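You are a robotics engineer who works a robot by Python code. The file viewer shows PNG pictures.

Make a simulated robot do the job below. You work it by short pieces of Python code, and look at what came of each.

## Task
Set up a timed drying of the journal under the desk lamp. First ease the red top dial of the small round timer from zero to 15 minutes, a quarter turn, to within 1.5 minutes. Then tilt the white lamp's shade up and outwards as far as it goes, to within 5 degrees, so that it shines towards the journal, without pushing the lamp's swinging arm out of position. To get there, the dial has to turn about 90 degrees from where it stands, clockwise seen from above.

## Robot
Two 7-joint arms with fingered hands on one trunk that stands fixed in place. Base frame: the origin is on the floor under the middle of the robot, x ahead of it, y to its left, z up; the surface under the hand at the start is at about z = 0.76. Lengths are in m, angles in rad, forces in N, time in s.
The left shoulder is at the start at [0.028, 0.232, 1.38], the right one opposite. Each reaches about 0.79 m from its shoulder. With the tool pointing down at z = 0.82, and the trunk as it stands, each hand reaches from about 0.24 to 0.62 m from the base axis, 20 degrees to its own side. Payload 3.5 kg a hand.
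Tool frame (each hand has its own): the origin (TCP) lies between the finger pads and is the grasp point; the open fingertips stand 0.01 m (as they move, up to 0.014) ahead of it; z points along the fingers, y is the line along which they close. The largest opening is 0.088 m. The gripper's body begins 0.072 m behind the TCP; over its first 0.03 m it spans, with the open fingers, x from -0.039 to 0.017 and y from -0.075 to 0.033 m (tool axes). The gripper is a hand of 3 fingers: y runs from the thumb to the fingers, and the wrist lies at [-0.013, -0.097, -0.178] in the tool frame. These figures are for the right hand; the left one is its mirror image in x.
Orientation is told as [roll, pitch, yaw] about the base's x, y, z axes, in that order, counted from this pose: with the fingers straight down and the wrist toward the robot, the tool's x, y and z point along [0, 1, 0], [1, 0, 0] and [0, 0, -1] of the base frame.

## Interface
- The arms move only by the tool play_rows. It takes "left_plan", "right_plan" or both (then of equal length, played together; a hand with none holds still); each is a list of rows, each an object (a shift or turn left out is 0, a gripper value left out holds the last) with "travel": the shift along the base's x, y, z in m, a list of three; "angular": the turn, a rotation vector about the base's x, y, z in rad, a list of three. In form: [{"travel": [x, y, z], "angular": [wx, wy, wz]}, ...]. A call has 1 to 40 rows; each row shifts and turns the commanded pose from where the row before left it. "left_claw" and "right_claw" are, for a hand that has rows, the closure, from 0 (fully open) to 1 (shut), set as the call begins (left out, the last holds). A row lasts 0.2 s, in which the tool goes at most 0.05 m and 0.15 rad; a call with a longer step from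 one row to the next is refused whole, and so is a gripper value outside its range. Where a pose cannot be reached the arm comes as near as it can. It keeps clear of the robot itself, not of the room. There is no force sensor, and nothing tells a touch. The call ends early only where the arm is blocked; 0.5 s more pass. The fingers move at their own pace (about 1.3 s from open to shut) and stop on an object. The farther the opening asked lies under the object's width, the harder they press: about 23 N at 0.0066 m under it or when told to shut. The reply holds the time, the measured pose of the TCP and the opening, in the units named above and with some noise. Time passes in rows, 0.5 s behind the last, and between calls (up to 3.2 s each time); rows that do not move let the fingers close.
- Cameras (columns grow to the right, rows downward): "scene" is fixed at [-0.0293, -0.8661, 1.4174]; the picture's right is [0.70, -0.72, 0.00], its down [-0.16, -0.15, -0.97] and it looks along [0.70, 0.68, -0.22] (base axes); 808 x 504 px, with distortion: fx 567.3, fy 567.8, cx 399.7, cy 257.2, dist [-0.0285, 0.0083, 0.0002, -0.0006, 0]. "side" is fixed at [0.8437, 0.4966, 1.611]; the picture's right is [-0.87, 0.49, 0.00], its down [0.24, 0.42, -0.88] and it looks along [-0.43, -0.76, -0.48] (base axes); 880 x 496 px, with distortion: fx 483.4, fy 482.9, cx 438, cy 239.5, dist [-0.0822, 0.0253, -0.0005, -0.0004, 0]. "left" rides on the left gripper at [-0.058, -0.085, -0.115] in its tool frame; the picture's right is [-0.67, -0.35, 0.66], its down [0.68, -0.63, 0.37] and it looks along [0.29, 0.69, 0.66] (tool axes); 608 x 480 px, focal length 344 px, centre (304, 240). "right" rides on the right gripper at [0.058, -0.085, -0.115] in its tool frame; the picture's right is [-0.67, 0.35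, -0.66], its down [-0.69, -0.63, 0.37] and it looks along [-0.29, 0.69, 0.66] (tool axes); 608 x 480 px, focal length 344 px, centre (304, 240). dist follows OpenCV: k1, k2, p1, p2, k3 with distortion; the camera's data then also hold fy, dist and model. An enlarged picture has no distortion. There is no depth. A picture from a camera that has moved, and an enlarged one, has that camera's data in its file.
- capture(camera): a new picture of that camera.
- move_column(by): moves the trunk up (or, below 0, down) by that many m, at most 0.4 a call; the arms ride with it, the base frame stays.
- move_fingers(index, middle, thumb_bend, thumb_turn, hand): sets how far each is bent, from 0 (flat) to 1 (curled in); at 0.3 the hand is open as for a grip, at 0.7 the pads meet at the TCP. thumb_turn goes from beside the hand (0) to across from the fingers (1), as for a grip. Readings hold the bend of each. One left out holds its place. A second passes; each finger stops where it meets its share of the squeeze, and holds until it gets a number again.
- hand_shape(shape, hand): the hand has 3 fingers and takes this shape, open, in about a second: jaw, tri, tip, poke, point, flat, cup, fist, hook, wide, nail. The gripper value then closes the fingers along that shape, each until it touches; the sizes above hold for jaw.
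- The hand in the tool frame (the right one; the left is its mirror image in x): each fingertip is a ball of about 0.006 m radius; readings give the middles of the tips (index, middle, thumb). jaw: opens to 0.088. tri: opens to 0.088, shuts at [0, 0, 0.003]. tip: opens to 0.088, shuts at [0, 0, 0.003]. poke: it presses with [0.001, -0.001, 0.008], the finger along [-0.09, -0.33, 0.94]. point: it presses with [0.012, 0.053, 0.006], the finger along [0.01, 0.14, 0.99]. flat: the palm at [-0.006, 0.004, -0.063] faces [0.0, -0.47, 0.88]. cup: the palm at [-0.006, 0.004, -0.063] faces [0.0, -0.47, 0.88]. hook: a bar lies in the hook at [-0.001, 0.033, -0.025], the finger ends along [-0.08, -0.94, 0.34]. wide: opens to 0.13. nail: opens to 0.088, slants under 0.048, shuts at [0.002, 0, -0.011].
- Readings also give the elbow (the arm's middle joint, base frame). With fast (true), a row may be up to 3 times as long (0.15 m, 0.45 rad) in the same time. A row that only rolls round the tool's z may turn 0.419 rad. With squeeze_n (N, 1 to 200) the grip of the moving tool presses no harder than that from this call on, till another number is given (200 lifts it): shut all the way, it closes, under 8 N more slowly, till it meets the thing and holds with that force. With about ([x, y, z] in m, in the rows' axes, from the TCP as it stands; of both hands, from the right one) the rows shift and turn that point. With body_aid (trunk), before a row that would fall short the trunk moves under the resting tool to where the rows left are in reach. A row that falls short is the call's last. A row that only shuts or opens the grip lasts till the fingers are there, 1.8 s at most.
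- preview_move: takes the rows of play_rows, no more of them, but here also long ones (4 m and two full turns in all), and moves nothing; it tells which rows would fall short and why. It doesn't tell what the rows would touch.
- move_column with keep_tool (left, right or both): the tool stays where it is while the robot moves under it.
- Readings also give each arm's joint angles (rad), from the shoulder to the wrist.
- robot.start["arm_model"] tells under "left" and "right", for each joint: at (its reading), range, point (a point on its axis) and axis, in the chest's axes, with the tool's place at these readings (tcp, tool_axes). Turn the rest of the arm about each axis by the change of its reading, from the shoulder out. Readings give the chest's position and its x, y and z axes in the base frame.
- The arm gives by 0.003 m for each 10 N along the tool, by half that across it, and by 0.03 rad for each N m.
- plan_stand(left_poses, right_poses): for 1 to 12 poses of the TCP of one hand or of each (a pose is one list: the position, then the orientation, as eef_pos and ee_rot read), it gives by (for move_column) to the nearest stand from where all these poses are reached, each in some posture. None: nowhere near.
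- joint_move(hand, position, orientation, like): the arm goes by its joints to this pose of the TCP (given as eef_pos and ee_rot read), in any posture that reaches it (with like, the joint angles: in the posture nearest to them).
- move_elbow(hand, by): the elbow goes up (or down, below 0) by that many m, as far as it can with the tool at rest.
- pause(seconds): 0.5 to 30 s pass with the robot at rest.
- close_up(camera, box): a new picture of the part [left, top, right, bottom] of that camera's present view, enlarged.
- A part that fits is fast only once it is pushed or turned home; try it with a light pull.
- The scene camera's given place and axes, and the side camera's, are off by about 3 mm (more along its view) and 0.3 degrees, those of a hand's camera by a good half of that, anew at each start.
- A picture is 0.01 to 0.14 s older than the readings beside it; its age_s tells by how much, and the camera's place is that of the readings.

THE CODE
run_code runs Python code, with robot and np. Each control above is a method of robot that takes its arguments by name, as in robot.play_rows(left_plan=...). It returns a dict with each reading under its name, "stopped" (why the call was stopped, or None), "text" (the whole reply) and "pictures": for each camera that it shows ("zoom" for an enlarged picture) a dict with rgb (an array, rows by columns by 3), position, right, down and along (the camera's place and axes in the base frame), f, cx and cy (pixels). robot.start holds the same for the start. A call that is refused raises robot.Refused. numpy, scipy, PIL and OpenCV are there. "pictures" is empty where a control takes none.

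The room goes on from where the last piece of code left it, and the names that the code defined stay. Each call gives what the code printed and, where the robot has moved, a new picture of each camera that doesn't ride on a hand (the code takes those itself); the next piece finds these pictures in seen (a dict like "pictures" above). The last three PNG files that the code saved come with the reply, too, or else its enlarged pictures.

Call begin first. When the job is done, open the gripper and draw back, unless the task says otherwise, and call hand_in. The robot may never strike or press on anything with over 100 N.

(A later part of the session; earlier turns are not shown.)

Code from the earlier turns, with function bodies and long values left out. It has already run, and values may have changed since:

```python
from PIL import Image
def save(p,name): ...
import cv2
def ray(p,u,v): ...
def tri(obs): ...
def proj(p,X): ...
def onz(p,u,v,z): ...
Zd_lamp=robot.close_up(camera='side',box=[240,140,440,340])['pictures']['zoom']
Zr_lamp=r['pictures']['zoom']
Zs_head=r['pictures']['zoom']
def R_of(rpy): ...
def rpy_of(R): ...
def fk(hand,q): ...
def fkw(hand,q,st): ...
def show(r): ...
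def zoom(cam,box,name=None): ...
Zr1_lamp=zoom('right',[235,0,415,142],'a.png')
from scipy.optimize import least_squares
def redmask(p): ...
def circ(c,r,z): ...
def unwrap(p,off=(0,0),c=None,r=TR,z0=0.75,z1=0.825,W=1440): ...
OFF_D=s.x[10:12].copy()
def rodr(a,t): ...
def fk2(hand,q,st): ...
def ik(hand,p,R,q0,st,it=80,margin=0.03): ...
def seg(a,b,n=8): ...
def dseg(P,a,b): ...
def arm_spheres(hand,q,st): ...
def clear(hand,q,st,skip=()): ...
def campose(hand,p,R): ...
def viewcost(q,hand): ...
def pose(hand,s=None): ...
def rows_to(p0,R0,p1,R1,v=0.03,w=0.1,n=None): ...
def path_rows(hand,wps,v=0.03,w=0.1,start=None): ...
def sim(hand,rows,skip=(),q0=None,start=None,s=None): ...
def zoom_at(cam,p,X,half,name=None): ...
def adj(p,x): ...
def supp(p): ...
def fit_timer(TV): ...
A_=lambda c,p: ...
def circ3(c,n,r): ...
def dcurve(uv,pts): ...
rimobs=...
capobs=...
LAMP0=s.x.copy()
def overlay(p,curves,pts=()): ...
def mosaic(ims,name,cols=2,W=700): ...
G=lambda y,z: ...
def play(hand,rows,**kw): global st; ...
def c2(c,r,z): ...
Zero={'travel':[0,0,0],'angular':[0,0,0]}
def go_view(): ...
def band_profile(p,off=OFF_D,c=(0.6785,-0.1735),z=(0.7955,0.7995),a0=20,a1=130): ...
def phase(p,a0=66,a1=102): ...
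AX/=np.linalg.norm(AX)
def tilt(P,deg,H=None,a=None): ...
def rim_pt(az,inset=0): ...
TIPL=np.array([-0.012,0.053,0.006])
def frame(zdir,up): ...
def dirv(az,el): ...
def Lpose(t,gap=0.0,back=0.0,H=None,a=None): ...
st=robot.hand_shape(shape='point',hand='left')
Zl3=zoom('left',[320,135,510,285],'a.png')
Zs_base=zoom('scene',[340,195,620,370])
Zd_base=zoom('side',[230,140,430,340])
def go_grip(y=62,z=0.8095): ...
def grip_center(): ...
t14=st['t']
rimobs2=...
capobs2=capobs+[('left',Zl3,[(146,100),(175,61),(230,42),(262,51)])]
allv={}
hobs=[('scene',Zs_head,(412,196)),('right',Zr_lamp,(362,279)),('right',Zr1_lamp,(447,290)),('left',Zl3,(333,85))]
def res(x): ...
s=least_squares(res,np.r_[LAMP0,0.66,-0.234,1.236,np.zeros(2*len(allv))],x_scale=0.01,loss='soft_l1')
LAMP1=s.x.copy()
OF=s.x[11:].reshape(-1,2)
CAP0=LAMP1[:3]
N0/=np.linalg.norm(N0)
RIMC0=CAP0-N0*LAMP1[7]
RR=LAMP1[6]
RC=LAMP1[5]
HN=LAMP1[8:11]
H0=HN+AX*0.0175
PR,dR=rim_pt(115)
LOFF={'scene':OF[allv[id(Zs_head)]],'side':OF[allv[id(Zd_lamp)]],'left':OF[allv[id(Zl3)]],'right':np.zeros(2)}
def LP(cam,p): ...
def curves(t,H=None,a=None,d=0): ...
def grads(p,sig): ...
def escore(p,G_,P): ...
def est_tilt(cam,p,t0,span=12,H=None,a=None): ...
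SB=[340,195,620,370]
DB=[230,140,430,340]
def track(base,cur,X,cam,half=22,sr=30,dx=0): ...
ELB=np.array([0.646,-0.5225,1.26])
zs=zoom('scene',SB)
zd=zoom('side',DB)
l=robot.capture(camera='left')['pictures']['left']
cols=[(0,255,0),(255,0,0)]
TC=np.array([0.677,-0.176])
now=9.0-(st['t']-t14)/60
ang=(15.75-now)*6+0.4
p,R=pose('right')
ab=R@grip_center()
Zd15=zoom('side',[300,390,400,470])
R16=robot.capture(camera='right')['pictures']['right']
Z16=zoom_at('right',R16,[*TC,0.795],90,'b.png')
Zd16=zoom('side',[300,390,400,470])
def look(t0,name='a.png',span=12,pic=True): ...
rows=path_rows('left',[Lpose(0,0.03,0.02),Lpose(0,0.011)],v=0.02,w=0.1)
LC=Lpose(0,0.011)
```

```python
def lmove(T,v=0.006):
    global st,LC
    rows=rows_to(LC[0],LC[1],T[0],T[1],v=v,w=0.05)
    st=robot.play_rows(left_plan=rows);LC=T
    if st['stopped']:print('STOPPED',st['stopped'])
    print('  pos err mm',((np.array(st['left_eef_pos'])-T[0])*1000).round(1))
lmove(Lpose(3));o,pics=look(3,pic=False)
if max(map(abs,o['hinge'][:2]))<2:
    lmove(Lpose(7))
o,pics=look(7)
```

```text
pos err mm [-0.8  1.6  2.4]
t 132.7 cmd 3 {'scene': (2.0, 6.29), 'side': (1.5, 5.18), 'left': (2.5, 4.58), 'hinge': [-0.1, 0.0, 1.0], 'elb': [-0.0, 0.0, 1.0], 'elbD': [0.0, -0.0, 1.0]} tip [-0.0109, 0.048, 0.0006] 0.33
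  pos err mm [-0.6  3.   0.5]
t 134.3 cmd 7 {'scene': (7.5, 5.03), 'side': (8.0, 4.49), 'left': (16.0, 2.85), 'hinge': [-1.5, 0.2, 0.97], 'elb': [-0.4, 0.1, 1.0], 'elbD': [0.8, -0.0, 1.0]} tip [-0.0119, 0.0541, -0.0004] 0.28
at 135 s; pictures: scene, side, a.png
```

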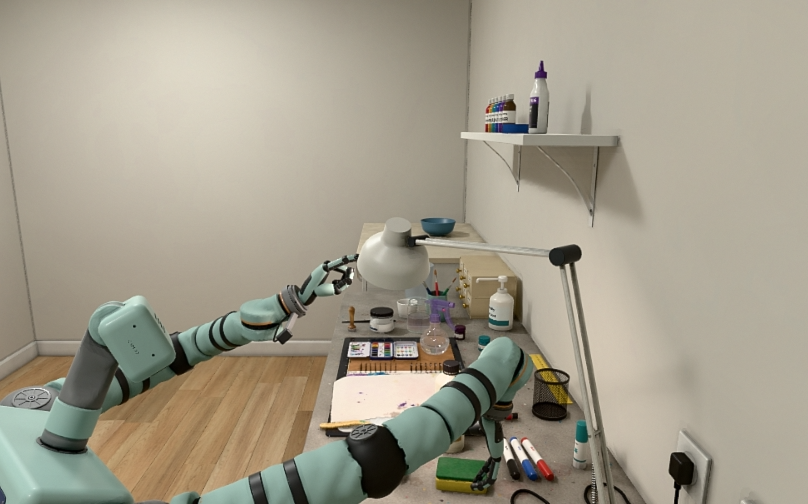

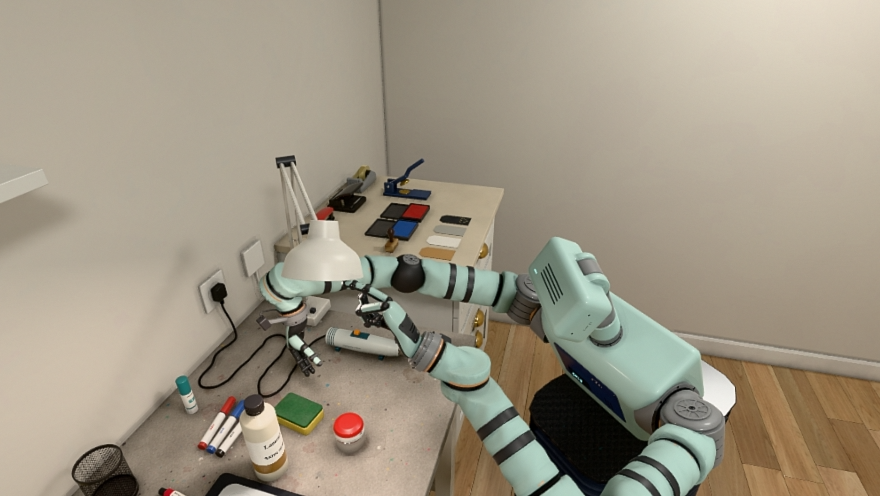

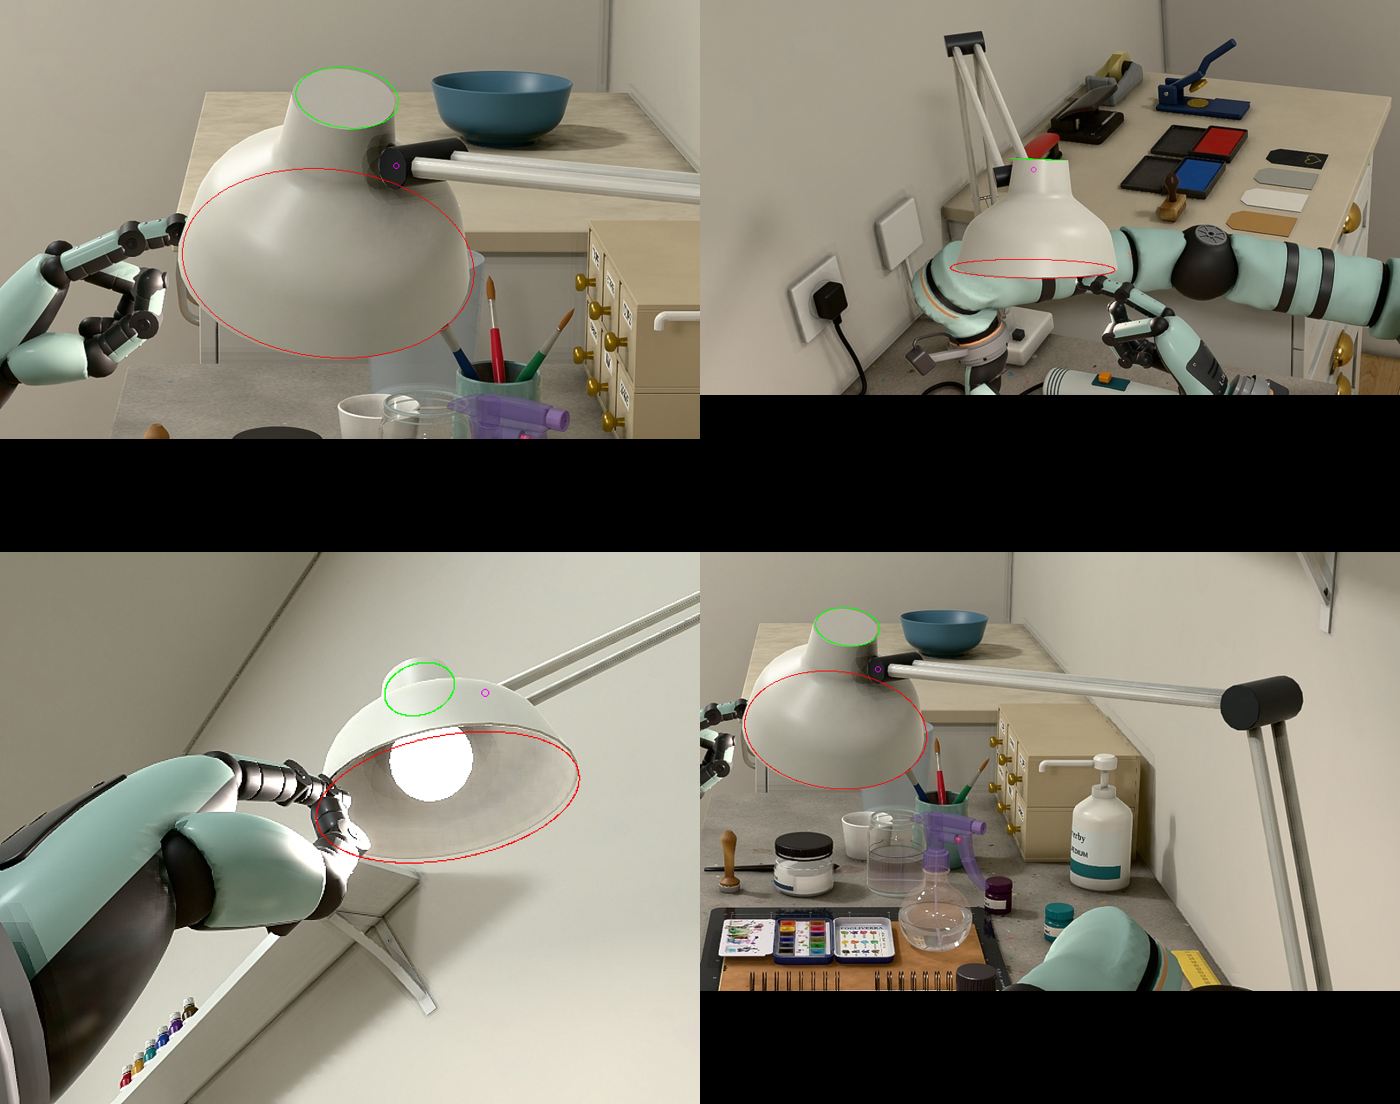

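```python
def est_tilt(cam,p,t0,span=12,H=None,a=None,d=0):
    q=LP(cam,p);G_=grads(p,2.0 if cam!='left' else 1.2);ts=np.arange(t0-span,t0+span,0.25)
    sc=[sum(escore(q,G_,P) for P in curves(t,H,a,d)) for t in ts];i=int(np.argmax(sc));return float(ts[i]),round(float(sc[i]),2)
LOG=[]
def look(t0,name='a.png',span=10,pic=True):
    zs=zoom('scene',SB);zd=zoom('side',DB);l=robot.capture(camera='left')['pictures']['left']
    h=track(Zs_base,zs,H0,'scene',half=18,dx=4);d=AX*h[0]/0.78/1000+np.array([0,0,-h[1]/1000])
    o=dict(scene=est_tilt('scene',zs,t0,span,d=d),side=est_tilt('side',zd,t0,span,d=d),left=est_tilt('left',l,t0,span,d=d),
      hinge=h,elb=track(Zs_base,zs,ELB,'scene',half=40),elbD=track(Zd_base,zd,ELB,'side',half=35))
    print('t',st['t'],'cmd',t0,o,'tip',st['left_fingertips'][0],st['left_bend'][0]);LOG.append((t0,o,zs,zd,l,d))
    if pic:picture(name)
    return o
def picture(name='a.png'):
    t0,o,zs,zd,l,d=LOG[-1];t=o['scene'][0];z2=zoom('scene',[330,190,470,300])
    mosaic([overlay(LP(c,p),list(zip(curves(t,d=d),cols)),[HN]) for c,p in(('scene',z2),('side',zd),('left',l),('scene',zs))],name)
XOFF=0.0;TCMD=7
def steps(n,dt):
    global XOFF,TCMD,o
    for k in range(n):
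        prev=o;XOFF+=float(np.clip(-0.6*o['hinge'][0]/0.78/1000,-0.002,0.002));TCMD+=dt
        p,R=Lpose(TCMD);lmove((p+AX*XOFF,R))
        o=look(TCMD,pic=False)
        if st['stopped'] or abs(o['hinge'][0])>4 or abs(o['hinge'][1])>1.5 or TCMD-o['scene'][0]>3.0 or o['hinge'][2]<0.8:
            print('halt');break
    print('XOFF',XOFF);picture()
steps(4,4)
```

```text
pos err mm [-0.8  0.5  0.4]
t 137.8 cmd 11 {'scene': (8.5, 5.98), 'side': (8.25, 4.84), 'left': (9.25, 4.98), 'hinge': [-1.9, 0.3, 0.97], 'elb': [-0.5, 0.1, 1.0], 'elbD': [1.0, -0.1, 1.0]} tip [-0.0109, 0.0482, 0.0007] 0.33
  pos err mm [0.4 2.2 1. ]
t 139.2 cmd 15 {'scene': (14.25, 5.2), 'side': (14.25, 5.11), 'left': (16.75, 4.01), 'hinge': [-2.5, 0.4, 0.98], 'elb': [-0.6, 0.1, 0.99], 'elbD': [1.3, -0.3, 0.98]} tip [-0.012, 0.0534, -0.0001] 0.28
  pos err mm [1.7 1.6 1. ]
t 140.7 cmd 19 {'scene': (17.5, 4.6), 'side': (18.0, 4.31), 'left': (20.75, 3.59), 'hinge': [-2.5, 0.4, 0.97], 'elb': [-0.6, 0.1, 0.99], 'elbD': [1.3, -0.3, 0.98]} tip [-0.012, 0.0534, -0.0001] 0.29
  pos err mm [0.3 1.3 0.3]
t 142.1 cmd 23 {'scene': (21.75, 4.72), 'side': (21.5, 4.64), 'left': (24.25, 3.6), 'hinge': [-2.8, 0.5, 0.97], 'elb': [-0.7, 0.1, 0.99], 'elbD': [1.5, -0.0, 0.98]} tip [-0.0119, 0.0519, -0.0002] 0.29
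XOFF 0.006461538461538461
at 143 s; pictures: scene, side, a.png
```

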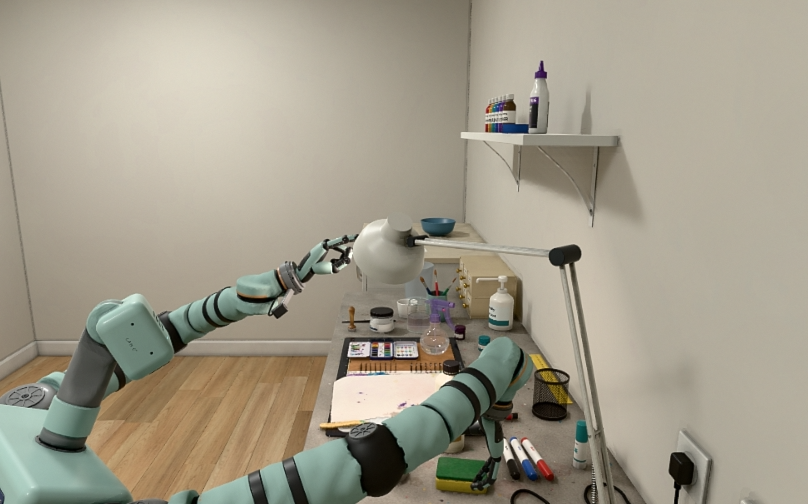

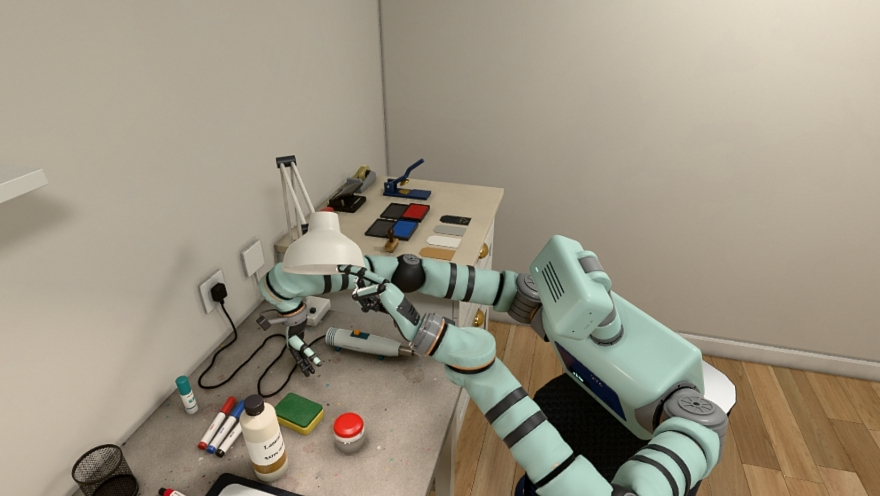

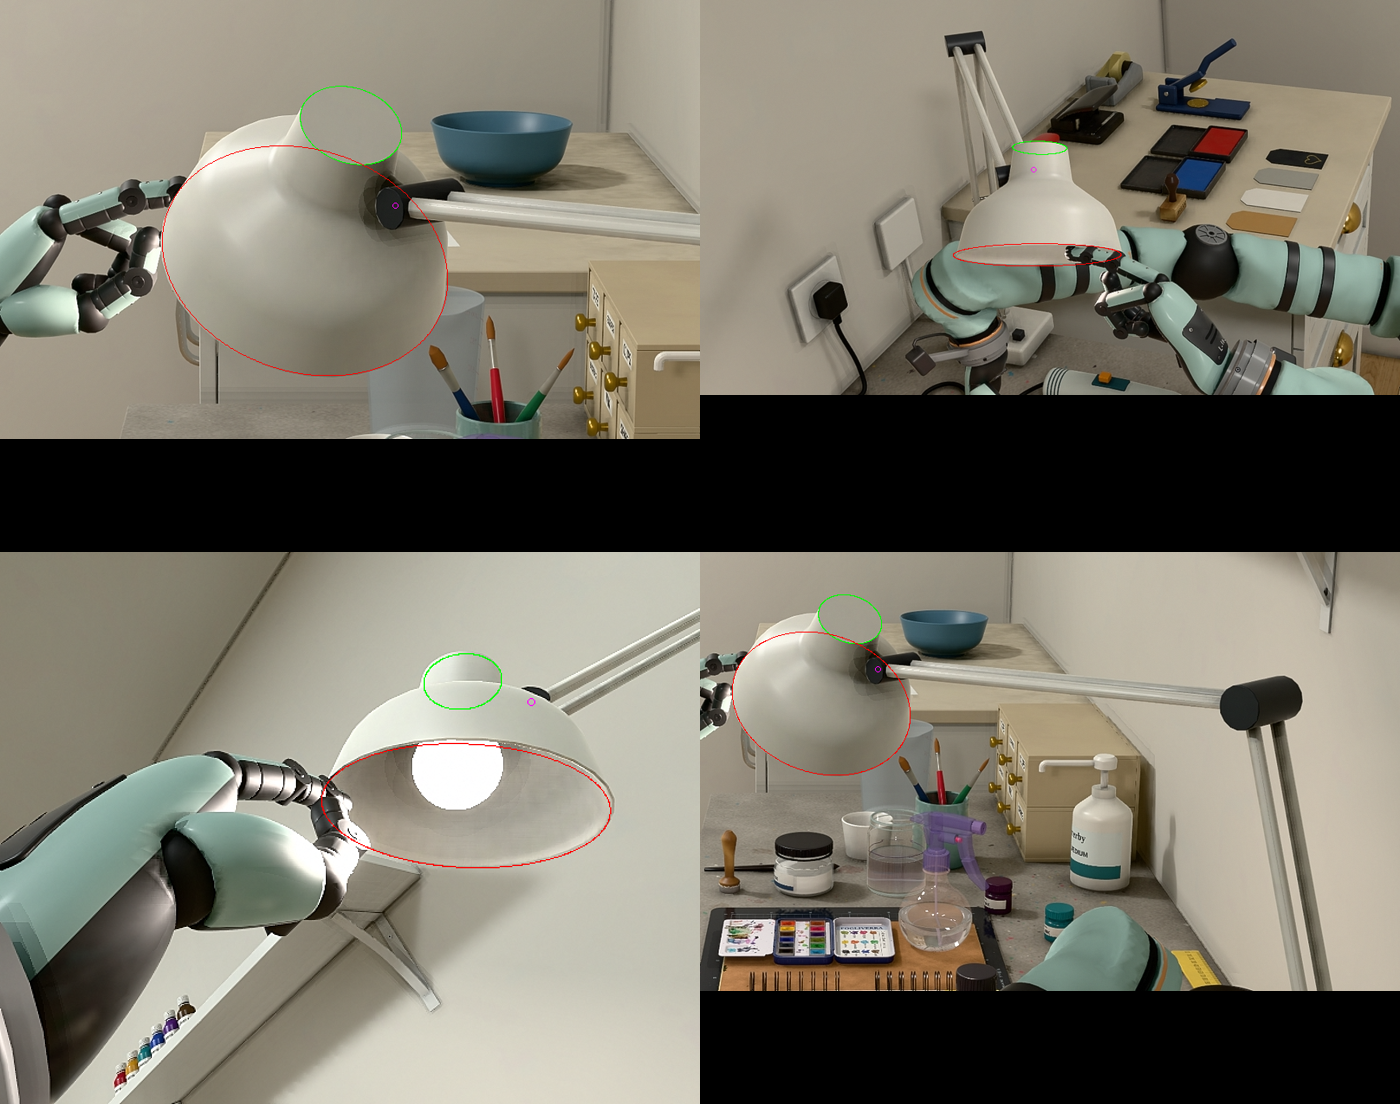

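```python
def steps(n,dt):
    global XOFF,TCMD,o
    for k in range(n):
        prev=o;XOFF+=float(np.clip(-0.4*o['hinge'][0]/0.78/1000,-0.0012,0.0012));XOFF=min(XOFF,0.012);TCMD+=dt
        p,R=Lpose(TCMD);lmove((p+AX*XOFF,R))
        o=look(TCMD,pic=False)
        if st['stopped'] or abs(o['hinge'][0])>5 or abs(o['hinge'][1])>1.5 or TCMD-o['scene'][0]>3.8 or o['hinge'][2]<0.8:
            print('halt');break
    print('XOFF',XOFF);picture()
steps(5,3.5)
```

```text
pos err mm [-0.3  2.3  0.3]
t 145.4 cmd 26.5 {'scene': (25.0, 4.62), 'side': (25.25, 4.17), 'left': (25.75, 4.49), 'hinge': [-3.3, 0.5, 0.96], 'elb': [-0.8, 0.2, 0.99], 'elbD': [1.7, -0.1, 0.99]} tip [-0.0119, 0.0519, -0.0002] 0.29
  pos err mm [-1.6  1.9  2.1]
t 146.8 cmd 30.0 {'scene': (28.75, 4.61), 'side': (28.0, 4.09), 'left': (34.5, 3.01), 'hinge': [-3.5, 0.6, 0.96], 'elb': [-0.9, 0.2, 0.99], 'elbD': [1.8, -0.2, 0.99]} tip [-0.0114, 0.0533, 0.0004] 0.29
  pos err mm [-1.6  1.1  2.6]
t 148.1 cmd 33.5 {'scene': (31.75, 4.77), 'side': (32.0, 4.08), 'left': (33.5, 4.41), 'hinge': [-3.6, 0.6, 0.95], 'elb': [-0.9, 0.2, 0.99], 'elbD': [1.9, -0.2, 0.99]} tip [-0.0116, 0.0528, 0.0005] 0.28
  pos err mm [-1.2  2.4  1.5]
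t 149.5 cmd 37.0 {'scene': (35.25, 4.88), 'side': (34.5, 4.51), 'left': (36.0, 4.64), 'hinge': [-3.7, 0.6, 0.93], 'elb': [-0.9, 0.2, 0.99], 'elbD': [1.9, -0.2, 0.99]} tip [-0.012, 0.0527, -0.0001] 0.29
  pos err mm [-0.9  2.9  1.6]
t 151.1 cmd 40.5 {'scene': (37.75, 5.02), 'side': (36.75, 4.53), 'left': (43.0, 3.86), 'hinge': [-4.3, 0.7, 0.91], 'elb': [-1.0, 0.3, 0.99], 'elbD': [2.2, -0.4, 0.98]} tip [-0.0108, 0.0512, 0.0008] 0.3
XOFF 0.012
at 152 s; pictures: scene, side, a.png
```

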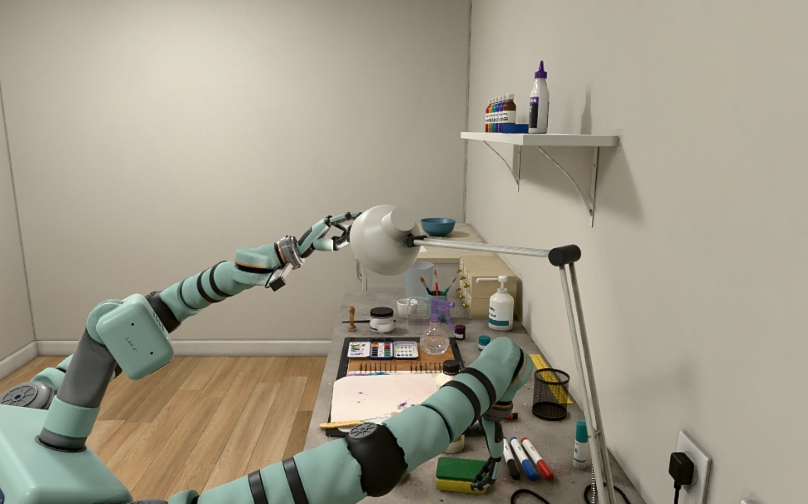

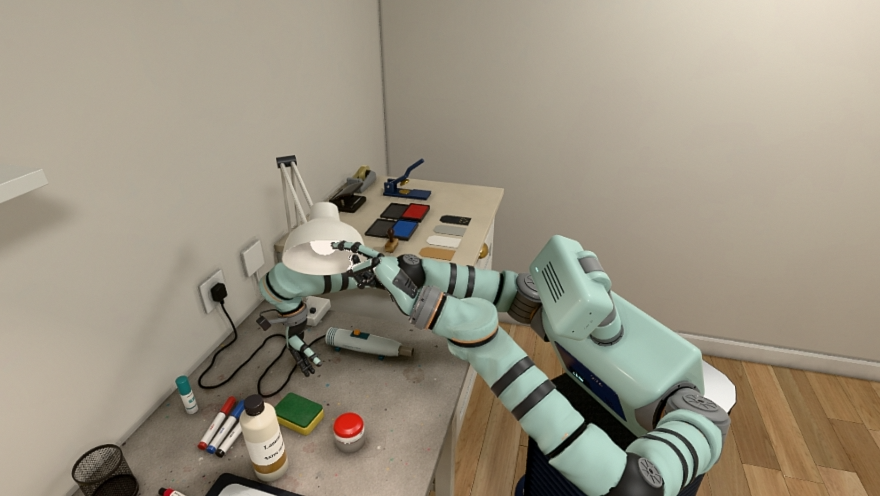

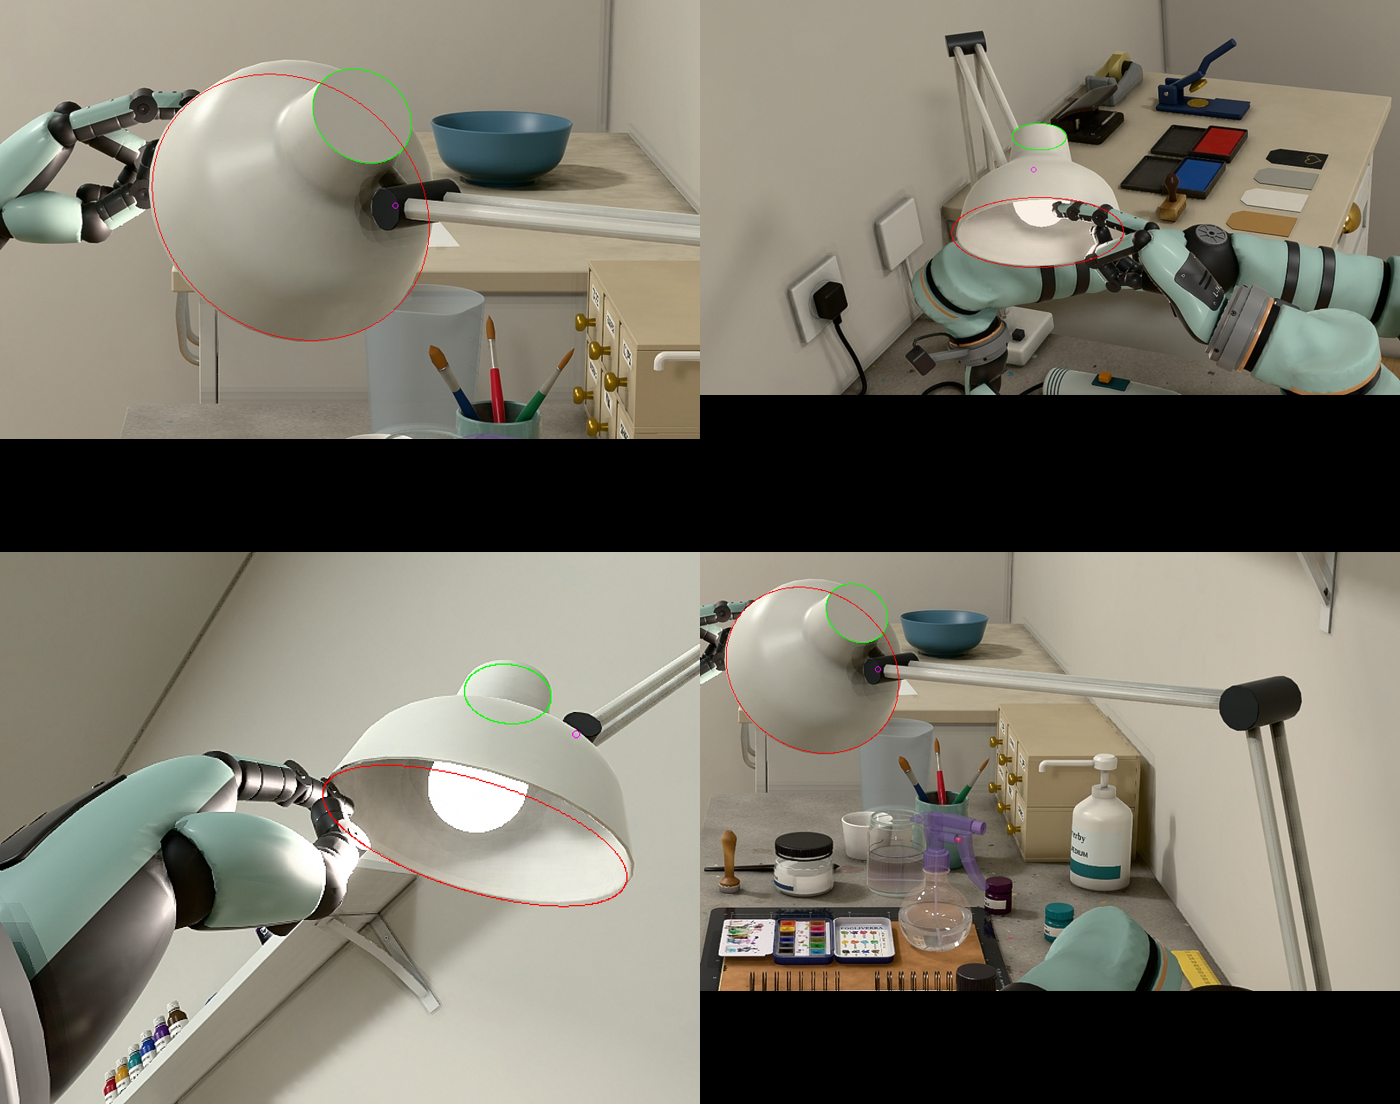

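```python
def thumb_gap(T,t,d):
    p,R=T;rim=curves(t,d=d)[1]
    pts=np.array([[-0.0152,0.0255,-0.0231],[-0.012,0.005,-0.018],[-0.008,-0.012,-0.03],[0.008,0.02,-0.022],[0.008,0.045,-0.03]])@R.T+p
    return [round(float(np.linalg.norm(rim-x,axis=1).min()),3) for x in pts]
for t in(40.5,50,60):
    p,R=Lpose(t);print(t,thumb_gap((p+AX*XOFF,R),t-3,LOG[-1][5]))
def steps(n,dt,lag=4.5,hx=6):
    global XOFF,TCMD,o
    for k in range(n):
        prev=o;TCMD+=dt
        p,R=Lpose(TCMD);lmove((p+AX*XOFF,R))
        o=look(TCMD-3,pic=False)
        if st['stopped'] or abs(o['hinge'][0])>hx or abs(o['hinge'][1])>1.8 or TCMD-o['scene'][0]>lag or o['hinge'][2]<0.8:
            print('halt');break
    picture()
steps(3,3)
```

```text
40.5 [0.018, 0.035, 0.047, 0.039, 0.027]
50 [0.016, 0.03, 0.041, 0.038, 0.027]
60 [0.014, 0.026, 0.034, 0.036, 0.027]
  pos err mm [-2.2  2.2  2.2]
t 154.5 cmd 40.5 {'scene': (40.25, 4.89), 'side': (39.0, 4.45), 'left': (44.75, 3.52), 'hinge': [-6.0, 1.0, 0.89], 'elb': [-1.5, 0.4, 0.99], 'elbD': [3.0, -0.4, 0.97]} tip [-0.0109, 0.0503, 0.0012] 0.31
  pos err mm [-0.7  1.5  2.5]
t 156.0 cmd 43.5 {'scene': (44.25, 4.65), 'side': (42.75, 3.84), 'left': (50.75, 3.19), 'hinge': [-6.6, 1.1, 0.88], 'elb': [-1.6, 0.4, 0.99], 'elbD': [3.4, -0.4, 0.97]} tip [-0.0125, 0.0537, 0.0001] 0.27
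halt
at 157 s; pictures: scene, side, a.png
```

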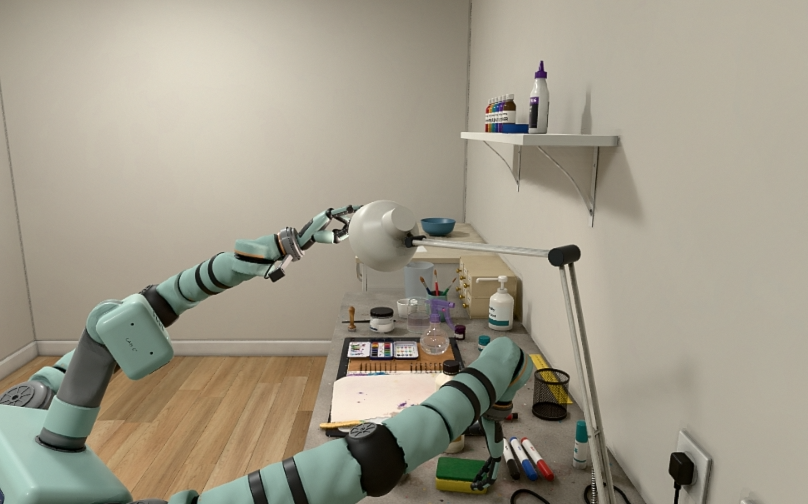

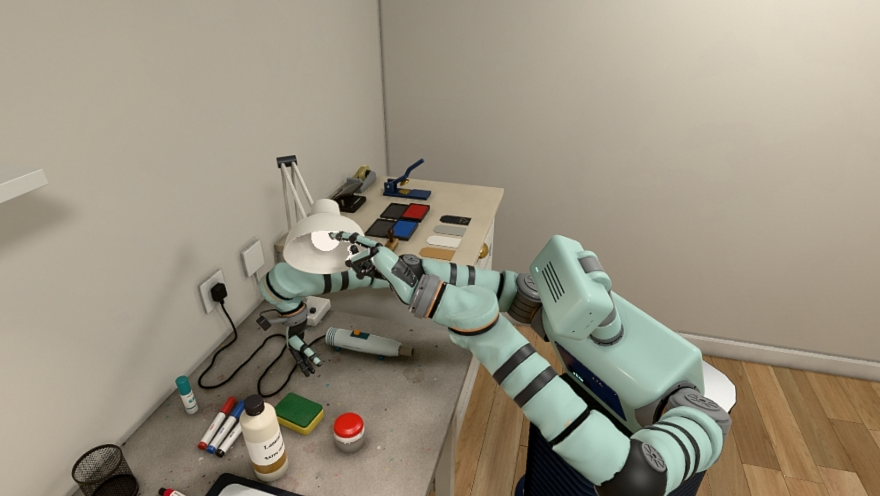

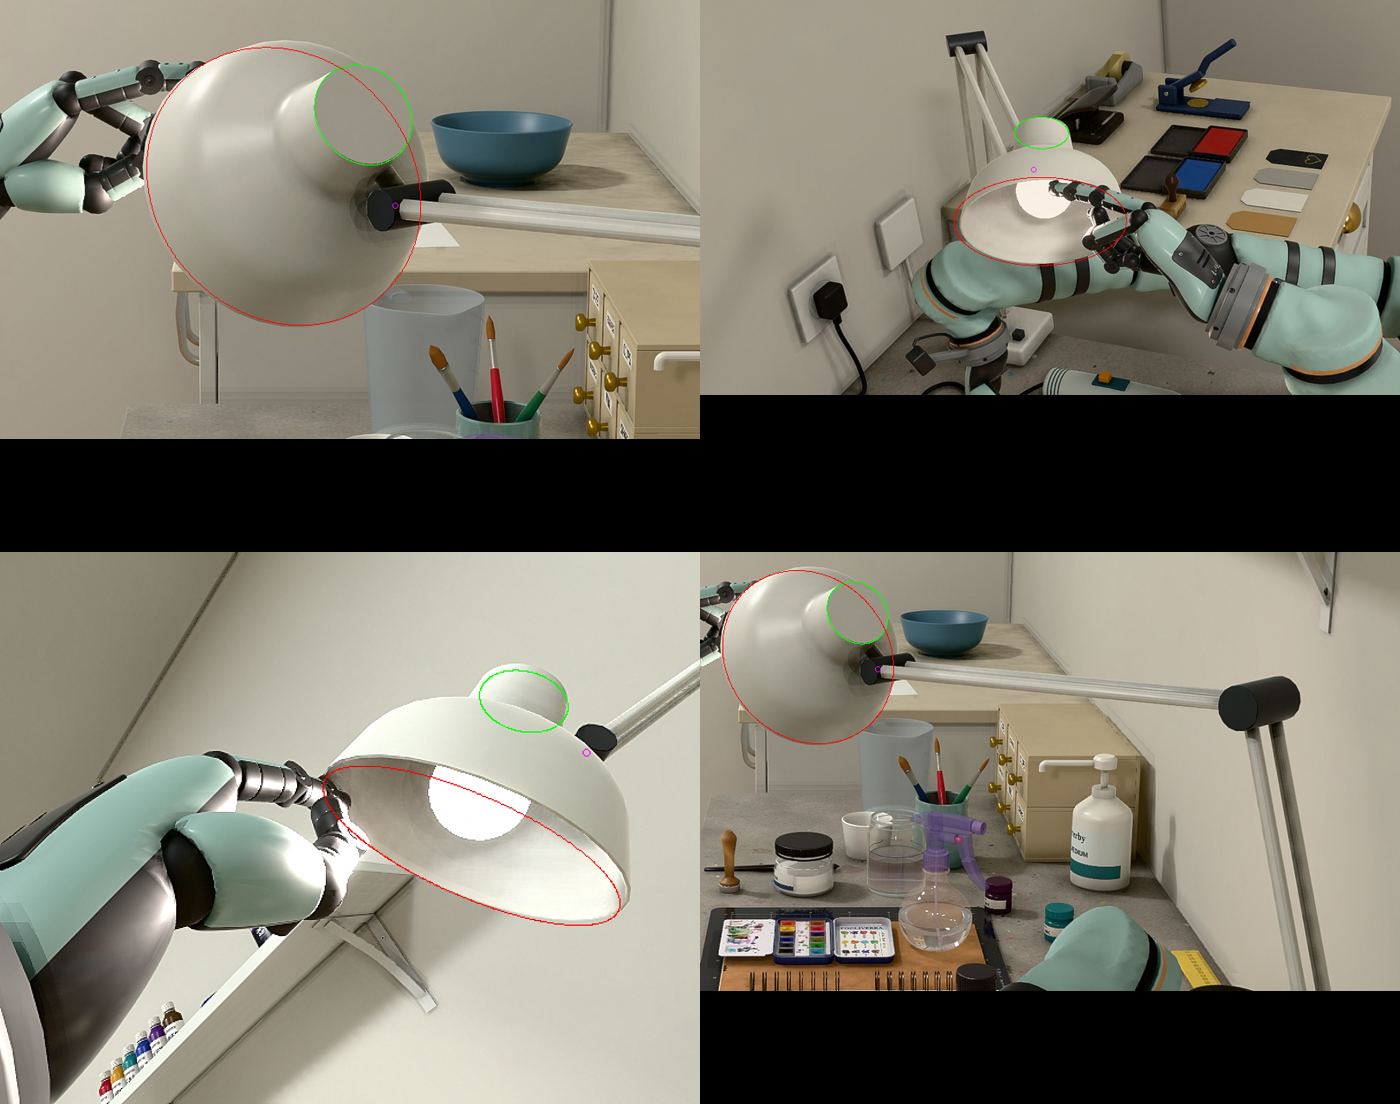

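```python
d=LOG[-1][5];tn=43.5;print('d',d)
def Lpose2(t,raz,faz,d,gap=0.0,back=0.0,ins=0.016):
    R=frame(dirv(faz,-6-0.25*t),[0,0,1]);f=R@np.array([-0.01,0.14,0.99])
    Pt=tilt(rim_pt(raz)[0],t)+d;tg=tilt(rim_pt(raz-2)[0],t)-tilt(rim_pt(raz+2)[0],t);n=np.cross(f,tg);n/=np.linalg.norm(n)
    if n[2]<0:n=-n
    tip=Pt+f*(ins-back)-n*(0.0075+gap)
    return (tip-R@TIPL,R),n,Pt
for raz in(115,100,85,70,55,40):
  for faz in(-42,-55):
    T,n,Pt=Lpose2(tn,raz,faz,d);lev=np.cross(Pt-H0-d,n)@AX
    q,e=ik('left',*T,st['left_joint angles'],st)
    print(raz,faz,'n',n.round(2),'side',round(n@AX,2),'lever',round(lev,3),'thumb',thumb_gap(T,tn,d),'dp',(T[0]-LC[0]).round(3),q.round(2),round(e,4))
# where is the finger on the rim now?
p,R=pose('left');tip=p+R@np.array(st['left_fingertips'][0]);f=R@np.array([-0.01,0.14,0.99])
azs=np.arange(40,150,2.);Pr=np.array([tilt(rim_pt(a)[0],tn)+d for a in azs]);ds=dseg(Pr,tip,tip-0.04*f);i=ds.argmin();print(azs[i],ds[i],(tip-Pr[i])@f)
Nn=tilt(H0+N0,tn)-H0;print('tip depth in opening',(tip-tilt(RIMC0,tn)-d)@Nn,'thumb',(p+R@np.array(st['left_fingertips'][2])-tilt(RIMC0,tn)-d)@Nn)
```

```text
d [-0.00839515  0.00105786 -0.0011    ]
115 -42 n [-0.44 -0.63  0.64] side -0.36 lever 0.104 thumb [0.021, 0.034, 0.049, 0.042, 0.034] dp [-0.015  0.008 -0.006] [ 2.37  0.84 -1.04  1.54  0.57 -0.7   1.52] 0.0
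115 -55 n [-0.5  -0.48  0.72] side -0.44 lever 0.108 thumb [0.024, 0.037, 0.054, 0.044, 0.033] dp [-0.012  0.005 -0.006] [ 2.38  0.88 -1.12  1.43  0.64 -0.28  1.36] 0.0001
100 -42 n [-0.39 -0.59  0.71] side -0.31 lever 0.117 thumb [0.021, 0.035, 0.048, 0.042, 0.033] dp [-0.001  0.007  0.002] [ 2.39  0.82 -1.06  1.46  0.59 -0.64  1.48] 0.0002
100 -55 n [-0.41 -0.43  0.8 ] side -0.35 lever 0.121 thumb [0.024, 0.039, 0.054, 0.044, 0.033] dp [0.002 0.004 0.001] [ 2.43  0.86 -1.19  1.34  0.68 -0.2   1.31] 0.0
85 -42 n [-0.3  -0.51  0.81] side -0.23 lever 0.127 thumb [0.022, 0.04, 0.05, 0.043, 0.032] dp [0.015 0.003 0.007] [ 2.41  0.78 -1.09  1.37  0.59 -0.57  1.44] 0.0
85 -55 n [-0.28 -0.36  0.89] side -0.23 lever 0.129 thumb [0.025, 0.043, 0.056, 0.045, 0.032] dp [0.017 0.001 0.006] [ 2.47  0.82 -1.26  1.24  0.7  -0.12  1.28] 0.0001
70 -42 n [-0.08 -0.31  0.95] side -0.04 lever 0.129 thumb [0.026, 0.046, 0.055, 0.043, 0.029] dp [ 0.03  -0.004  0.007] [ 2.42  0.74 -1.1   1.28  0.57 -0.51  1.41] 0.0001
70 -55 n [-0.04 -0.21  0.98] side -0.02 lever 0.127 thumb [0.028, 0.048, 0.06, 0.044, 0.031] dp [ 0.032 -0.006  0.007] [ 2.51  0.78 -1.32  1.14  0.71 -0.04  1.27] 0.0
55 -42 n [0.46 0.31 0.83] side 0.42 lever 0.075 thumb [0.03, 0.051, 0.06, 0.041, 0.023] dp [ 0.042 -0.017  0.005] [ 2.43  0.68 -1.12  1.19  0.55 -0.47  1.39] 0.0
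55 -55 n [0.35 0.07 0.93] side 0.34 lever 0.1 thumb [0.031, 0.052, 0.066, 0.043, 0.027] dp [ 0.046 -0.016  0.004] [ 2.52  0.72 -1.37  1.04  0.7   0.02  1.27] 0.0001
40 -42 n [0.69 0.72 0.13] side 0.59 lever -0.021 thumb [0.03, 0.048, 0.066, 0.036, 0.017] dp [ 0.054 -0.03   0.003] [ 2.44  0.62 -1.13  1.09  0.53 -0.42  1.37] 0.0001
40 -55 n [0.74 0.4  0.54] side 0.68 lever 0.036 thumb [0.032, 0.051, 0.069, 0.039, 0.022] dp [ 0.057 -0.028 -0.   ] [ 2.53  0.66 -1.4   0.94  0.67  0.07  1.28] 0.0001
102.0 0.002707476076786162 0.015462166739976928
tip depth in opening 0.0011670743781521137 thumb -0.01601151528620508
at 157 s; pictures: none, as the robot has not moved
```

```python
RAZ=66;FAZ=-48;D0_=d.copy()
Tn,n,_=Lpose2(tn,RAZ,FAZ,D0_,gap=0.002,ins=0.018);print(n@AX)
T1=(LC[0]+np.array([0.002,0.006,-0.007]),LC[1])
Tm=Lpose2(tn,85,-45,D0_,gap=0.004,ins=0.016)[0]
rows=rows_to(*LC,*T1,v=0.01)+rows_to(*T1,*Tm,v=0.01,w=0.05)+rows_to(*Tm,*Tn,v=0.01,w=0.05)
st=robot.play_rows(left_plan=rows);LC=Tn;print(st['stopped'])
o=look(tn,pic=False);TCMD=tn
def steps(n,dt,lag=6,hx=(-8,3)):
    global TCMD,o
    for k in range(n):
        TCMD+=dt
        lmove(Lpose2(TCMD,RAZ,FAZ,D0_,ins=0.018)[0])
        o=look(TCMD-3,pic=False)
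        if st['stopped'] or not hx[0]<o['hinge'][0]<hx[1] or abs(o['hinge'][1]+o['hinge'][0]*0.165)>1.2 or TCMD-o['scene'][0]>lag or o['hinge'][2]<0.75:
            print('halt');break
    picture()
steps(2,3)
```

```text
0.05899572976297341
None
t 160.2 cmd 43.5 {'scene': (44.25, 4.88), 'side': (43.25, 4.65), 'left': (44.0, 4.68), 'hinge': [-2.9, 0.5, 0.88], 'elb': [-0.7, 0.1, 0.99], 'elbD': [1.5, -0.1, 0.98]} tip [-0.0113, 0.0509, -0.0004] 0.31
  pos err mm [1.2 2.3 0.1]
t 161.6 cmd 43.5 {'scene': (45.5, 4.86), 'side': (44.5, 4.7), 'left': (44.75, 4.94), 'hinge': [-1.3, 0.1, 0.87], 'elb': [-0.3, 0.1, 1.0], 'elbD': [0.7, 0.0, 0.99]} tip [-0.0103, 0.046, 0.0027] 0.34
  pos err mm [ 2.8  4.6 -1.1]
t 163.1 cmd 46.5 {'scene': (45.5, 4.91), 'side': (44.5, 4.7), 'left': (45.75, 4.33), 'hinge': [0.0, -0.0, 0.89], 'elb': [-0.0, 0.0, 1.0], 'elbD': [0.0, 0.0, 1.0]} tip [-0.0093, 0.0432, 0.0024] 0.37
at 164 s; pictures: scene, side, a.png
```

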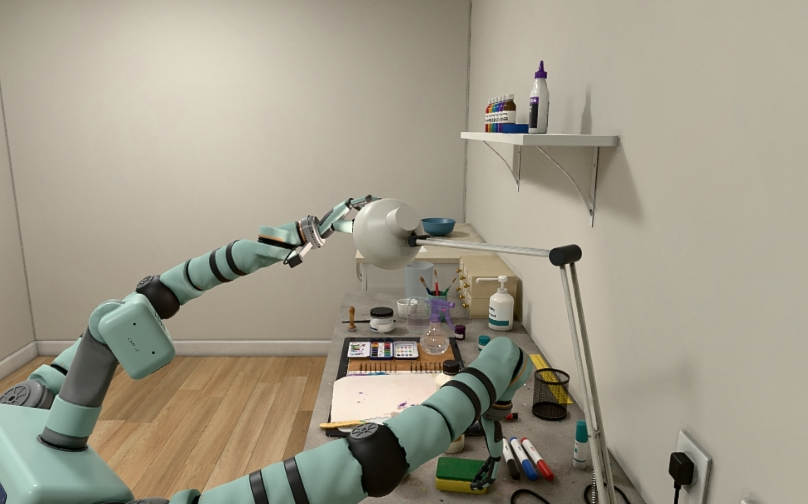

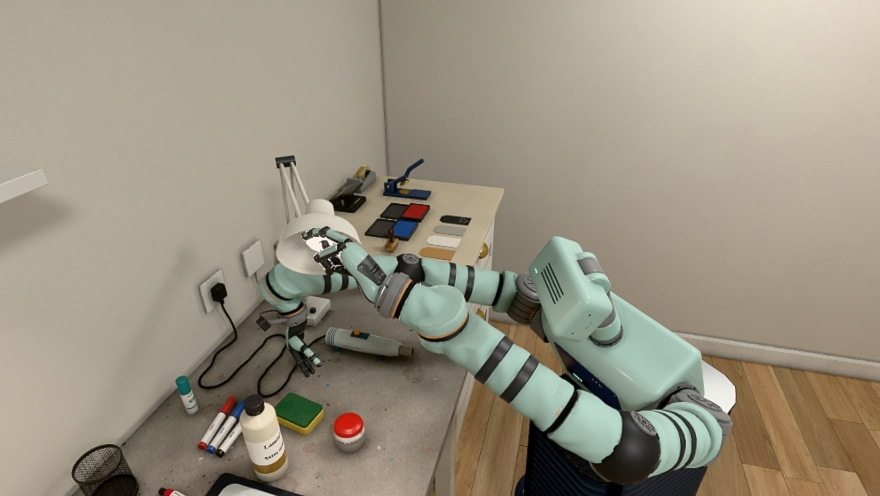

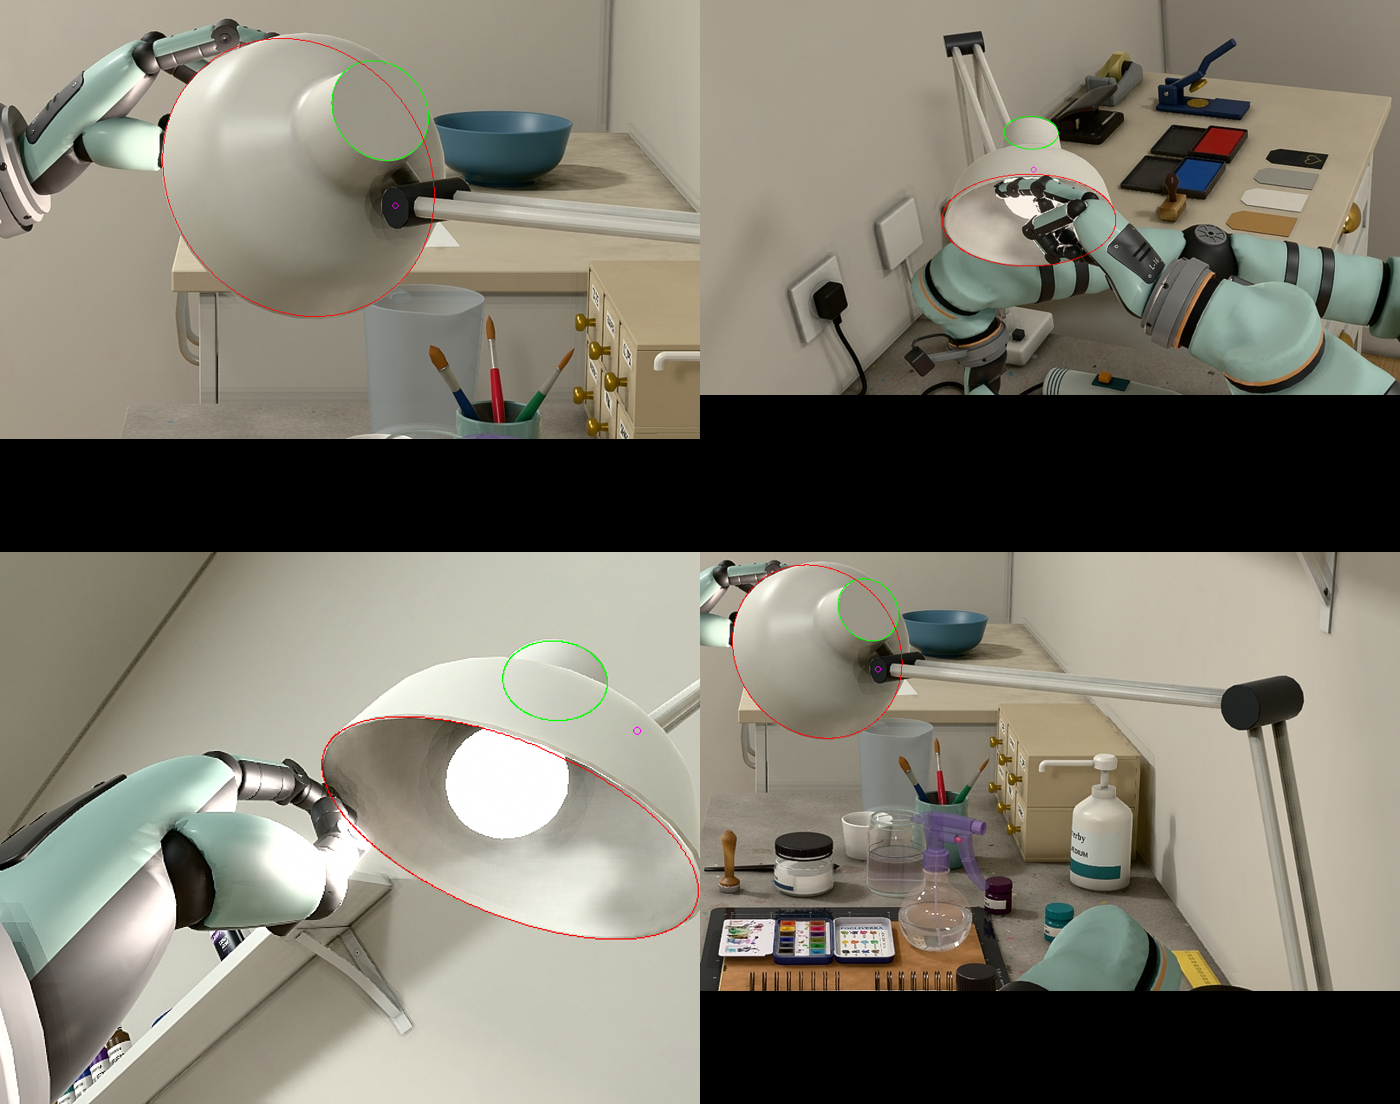

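```python
TCMD+=1.5
T=Lpose2(TCMD,RAZ,FAZ,D0_,ins=0.018)[0];T=(T[0]-AX*0.002,T[1])
lmove(T);o=look(45,pic=False)
st=robot.pause(seconds=1.0);print(((np.array(st['left_eef_pos'])-T[0])*1000).round(1));o=look(45)
```

```text
pos err mm [ 4.5  6.4 -3.4]
t 166.3 cmd 45 {'scene': (45.5, 4.9), 'side': (44.5, 4.71), 'left': (48.0, 3.4), 'hinge': [0.0, -0.0, 0.89], 'elb': [0.0, 0.0, 1.0], 'elbD': [-0.0, 0.0, 1.0]} tip [-0.0098, 0.0441, 0.0016] 0.36
[ 5.2  7.3 -3.9]
t 168.0 cmd 45 {'scene': (45.5, 4.91), 'side': (44.5, 4.77), 'left': (45.25, 4.94), 'hinge': [0.0, -0.0, 0.89], 'elb': [0.0, 0.0, 1.0], 'elbD': [-0.0, 0.0, 1.0]} tip [-0.0107, 0.0455, 0.0018] 0.35
at 169 s; pictures: scene, side, a.png
```

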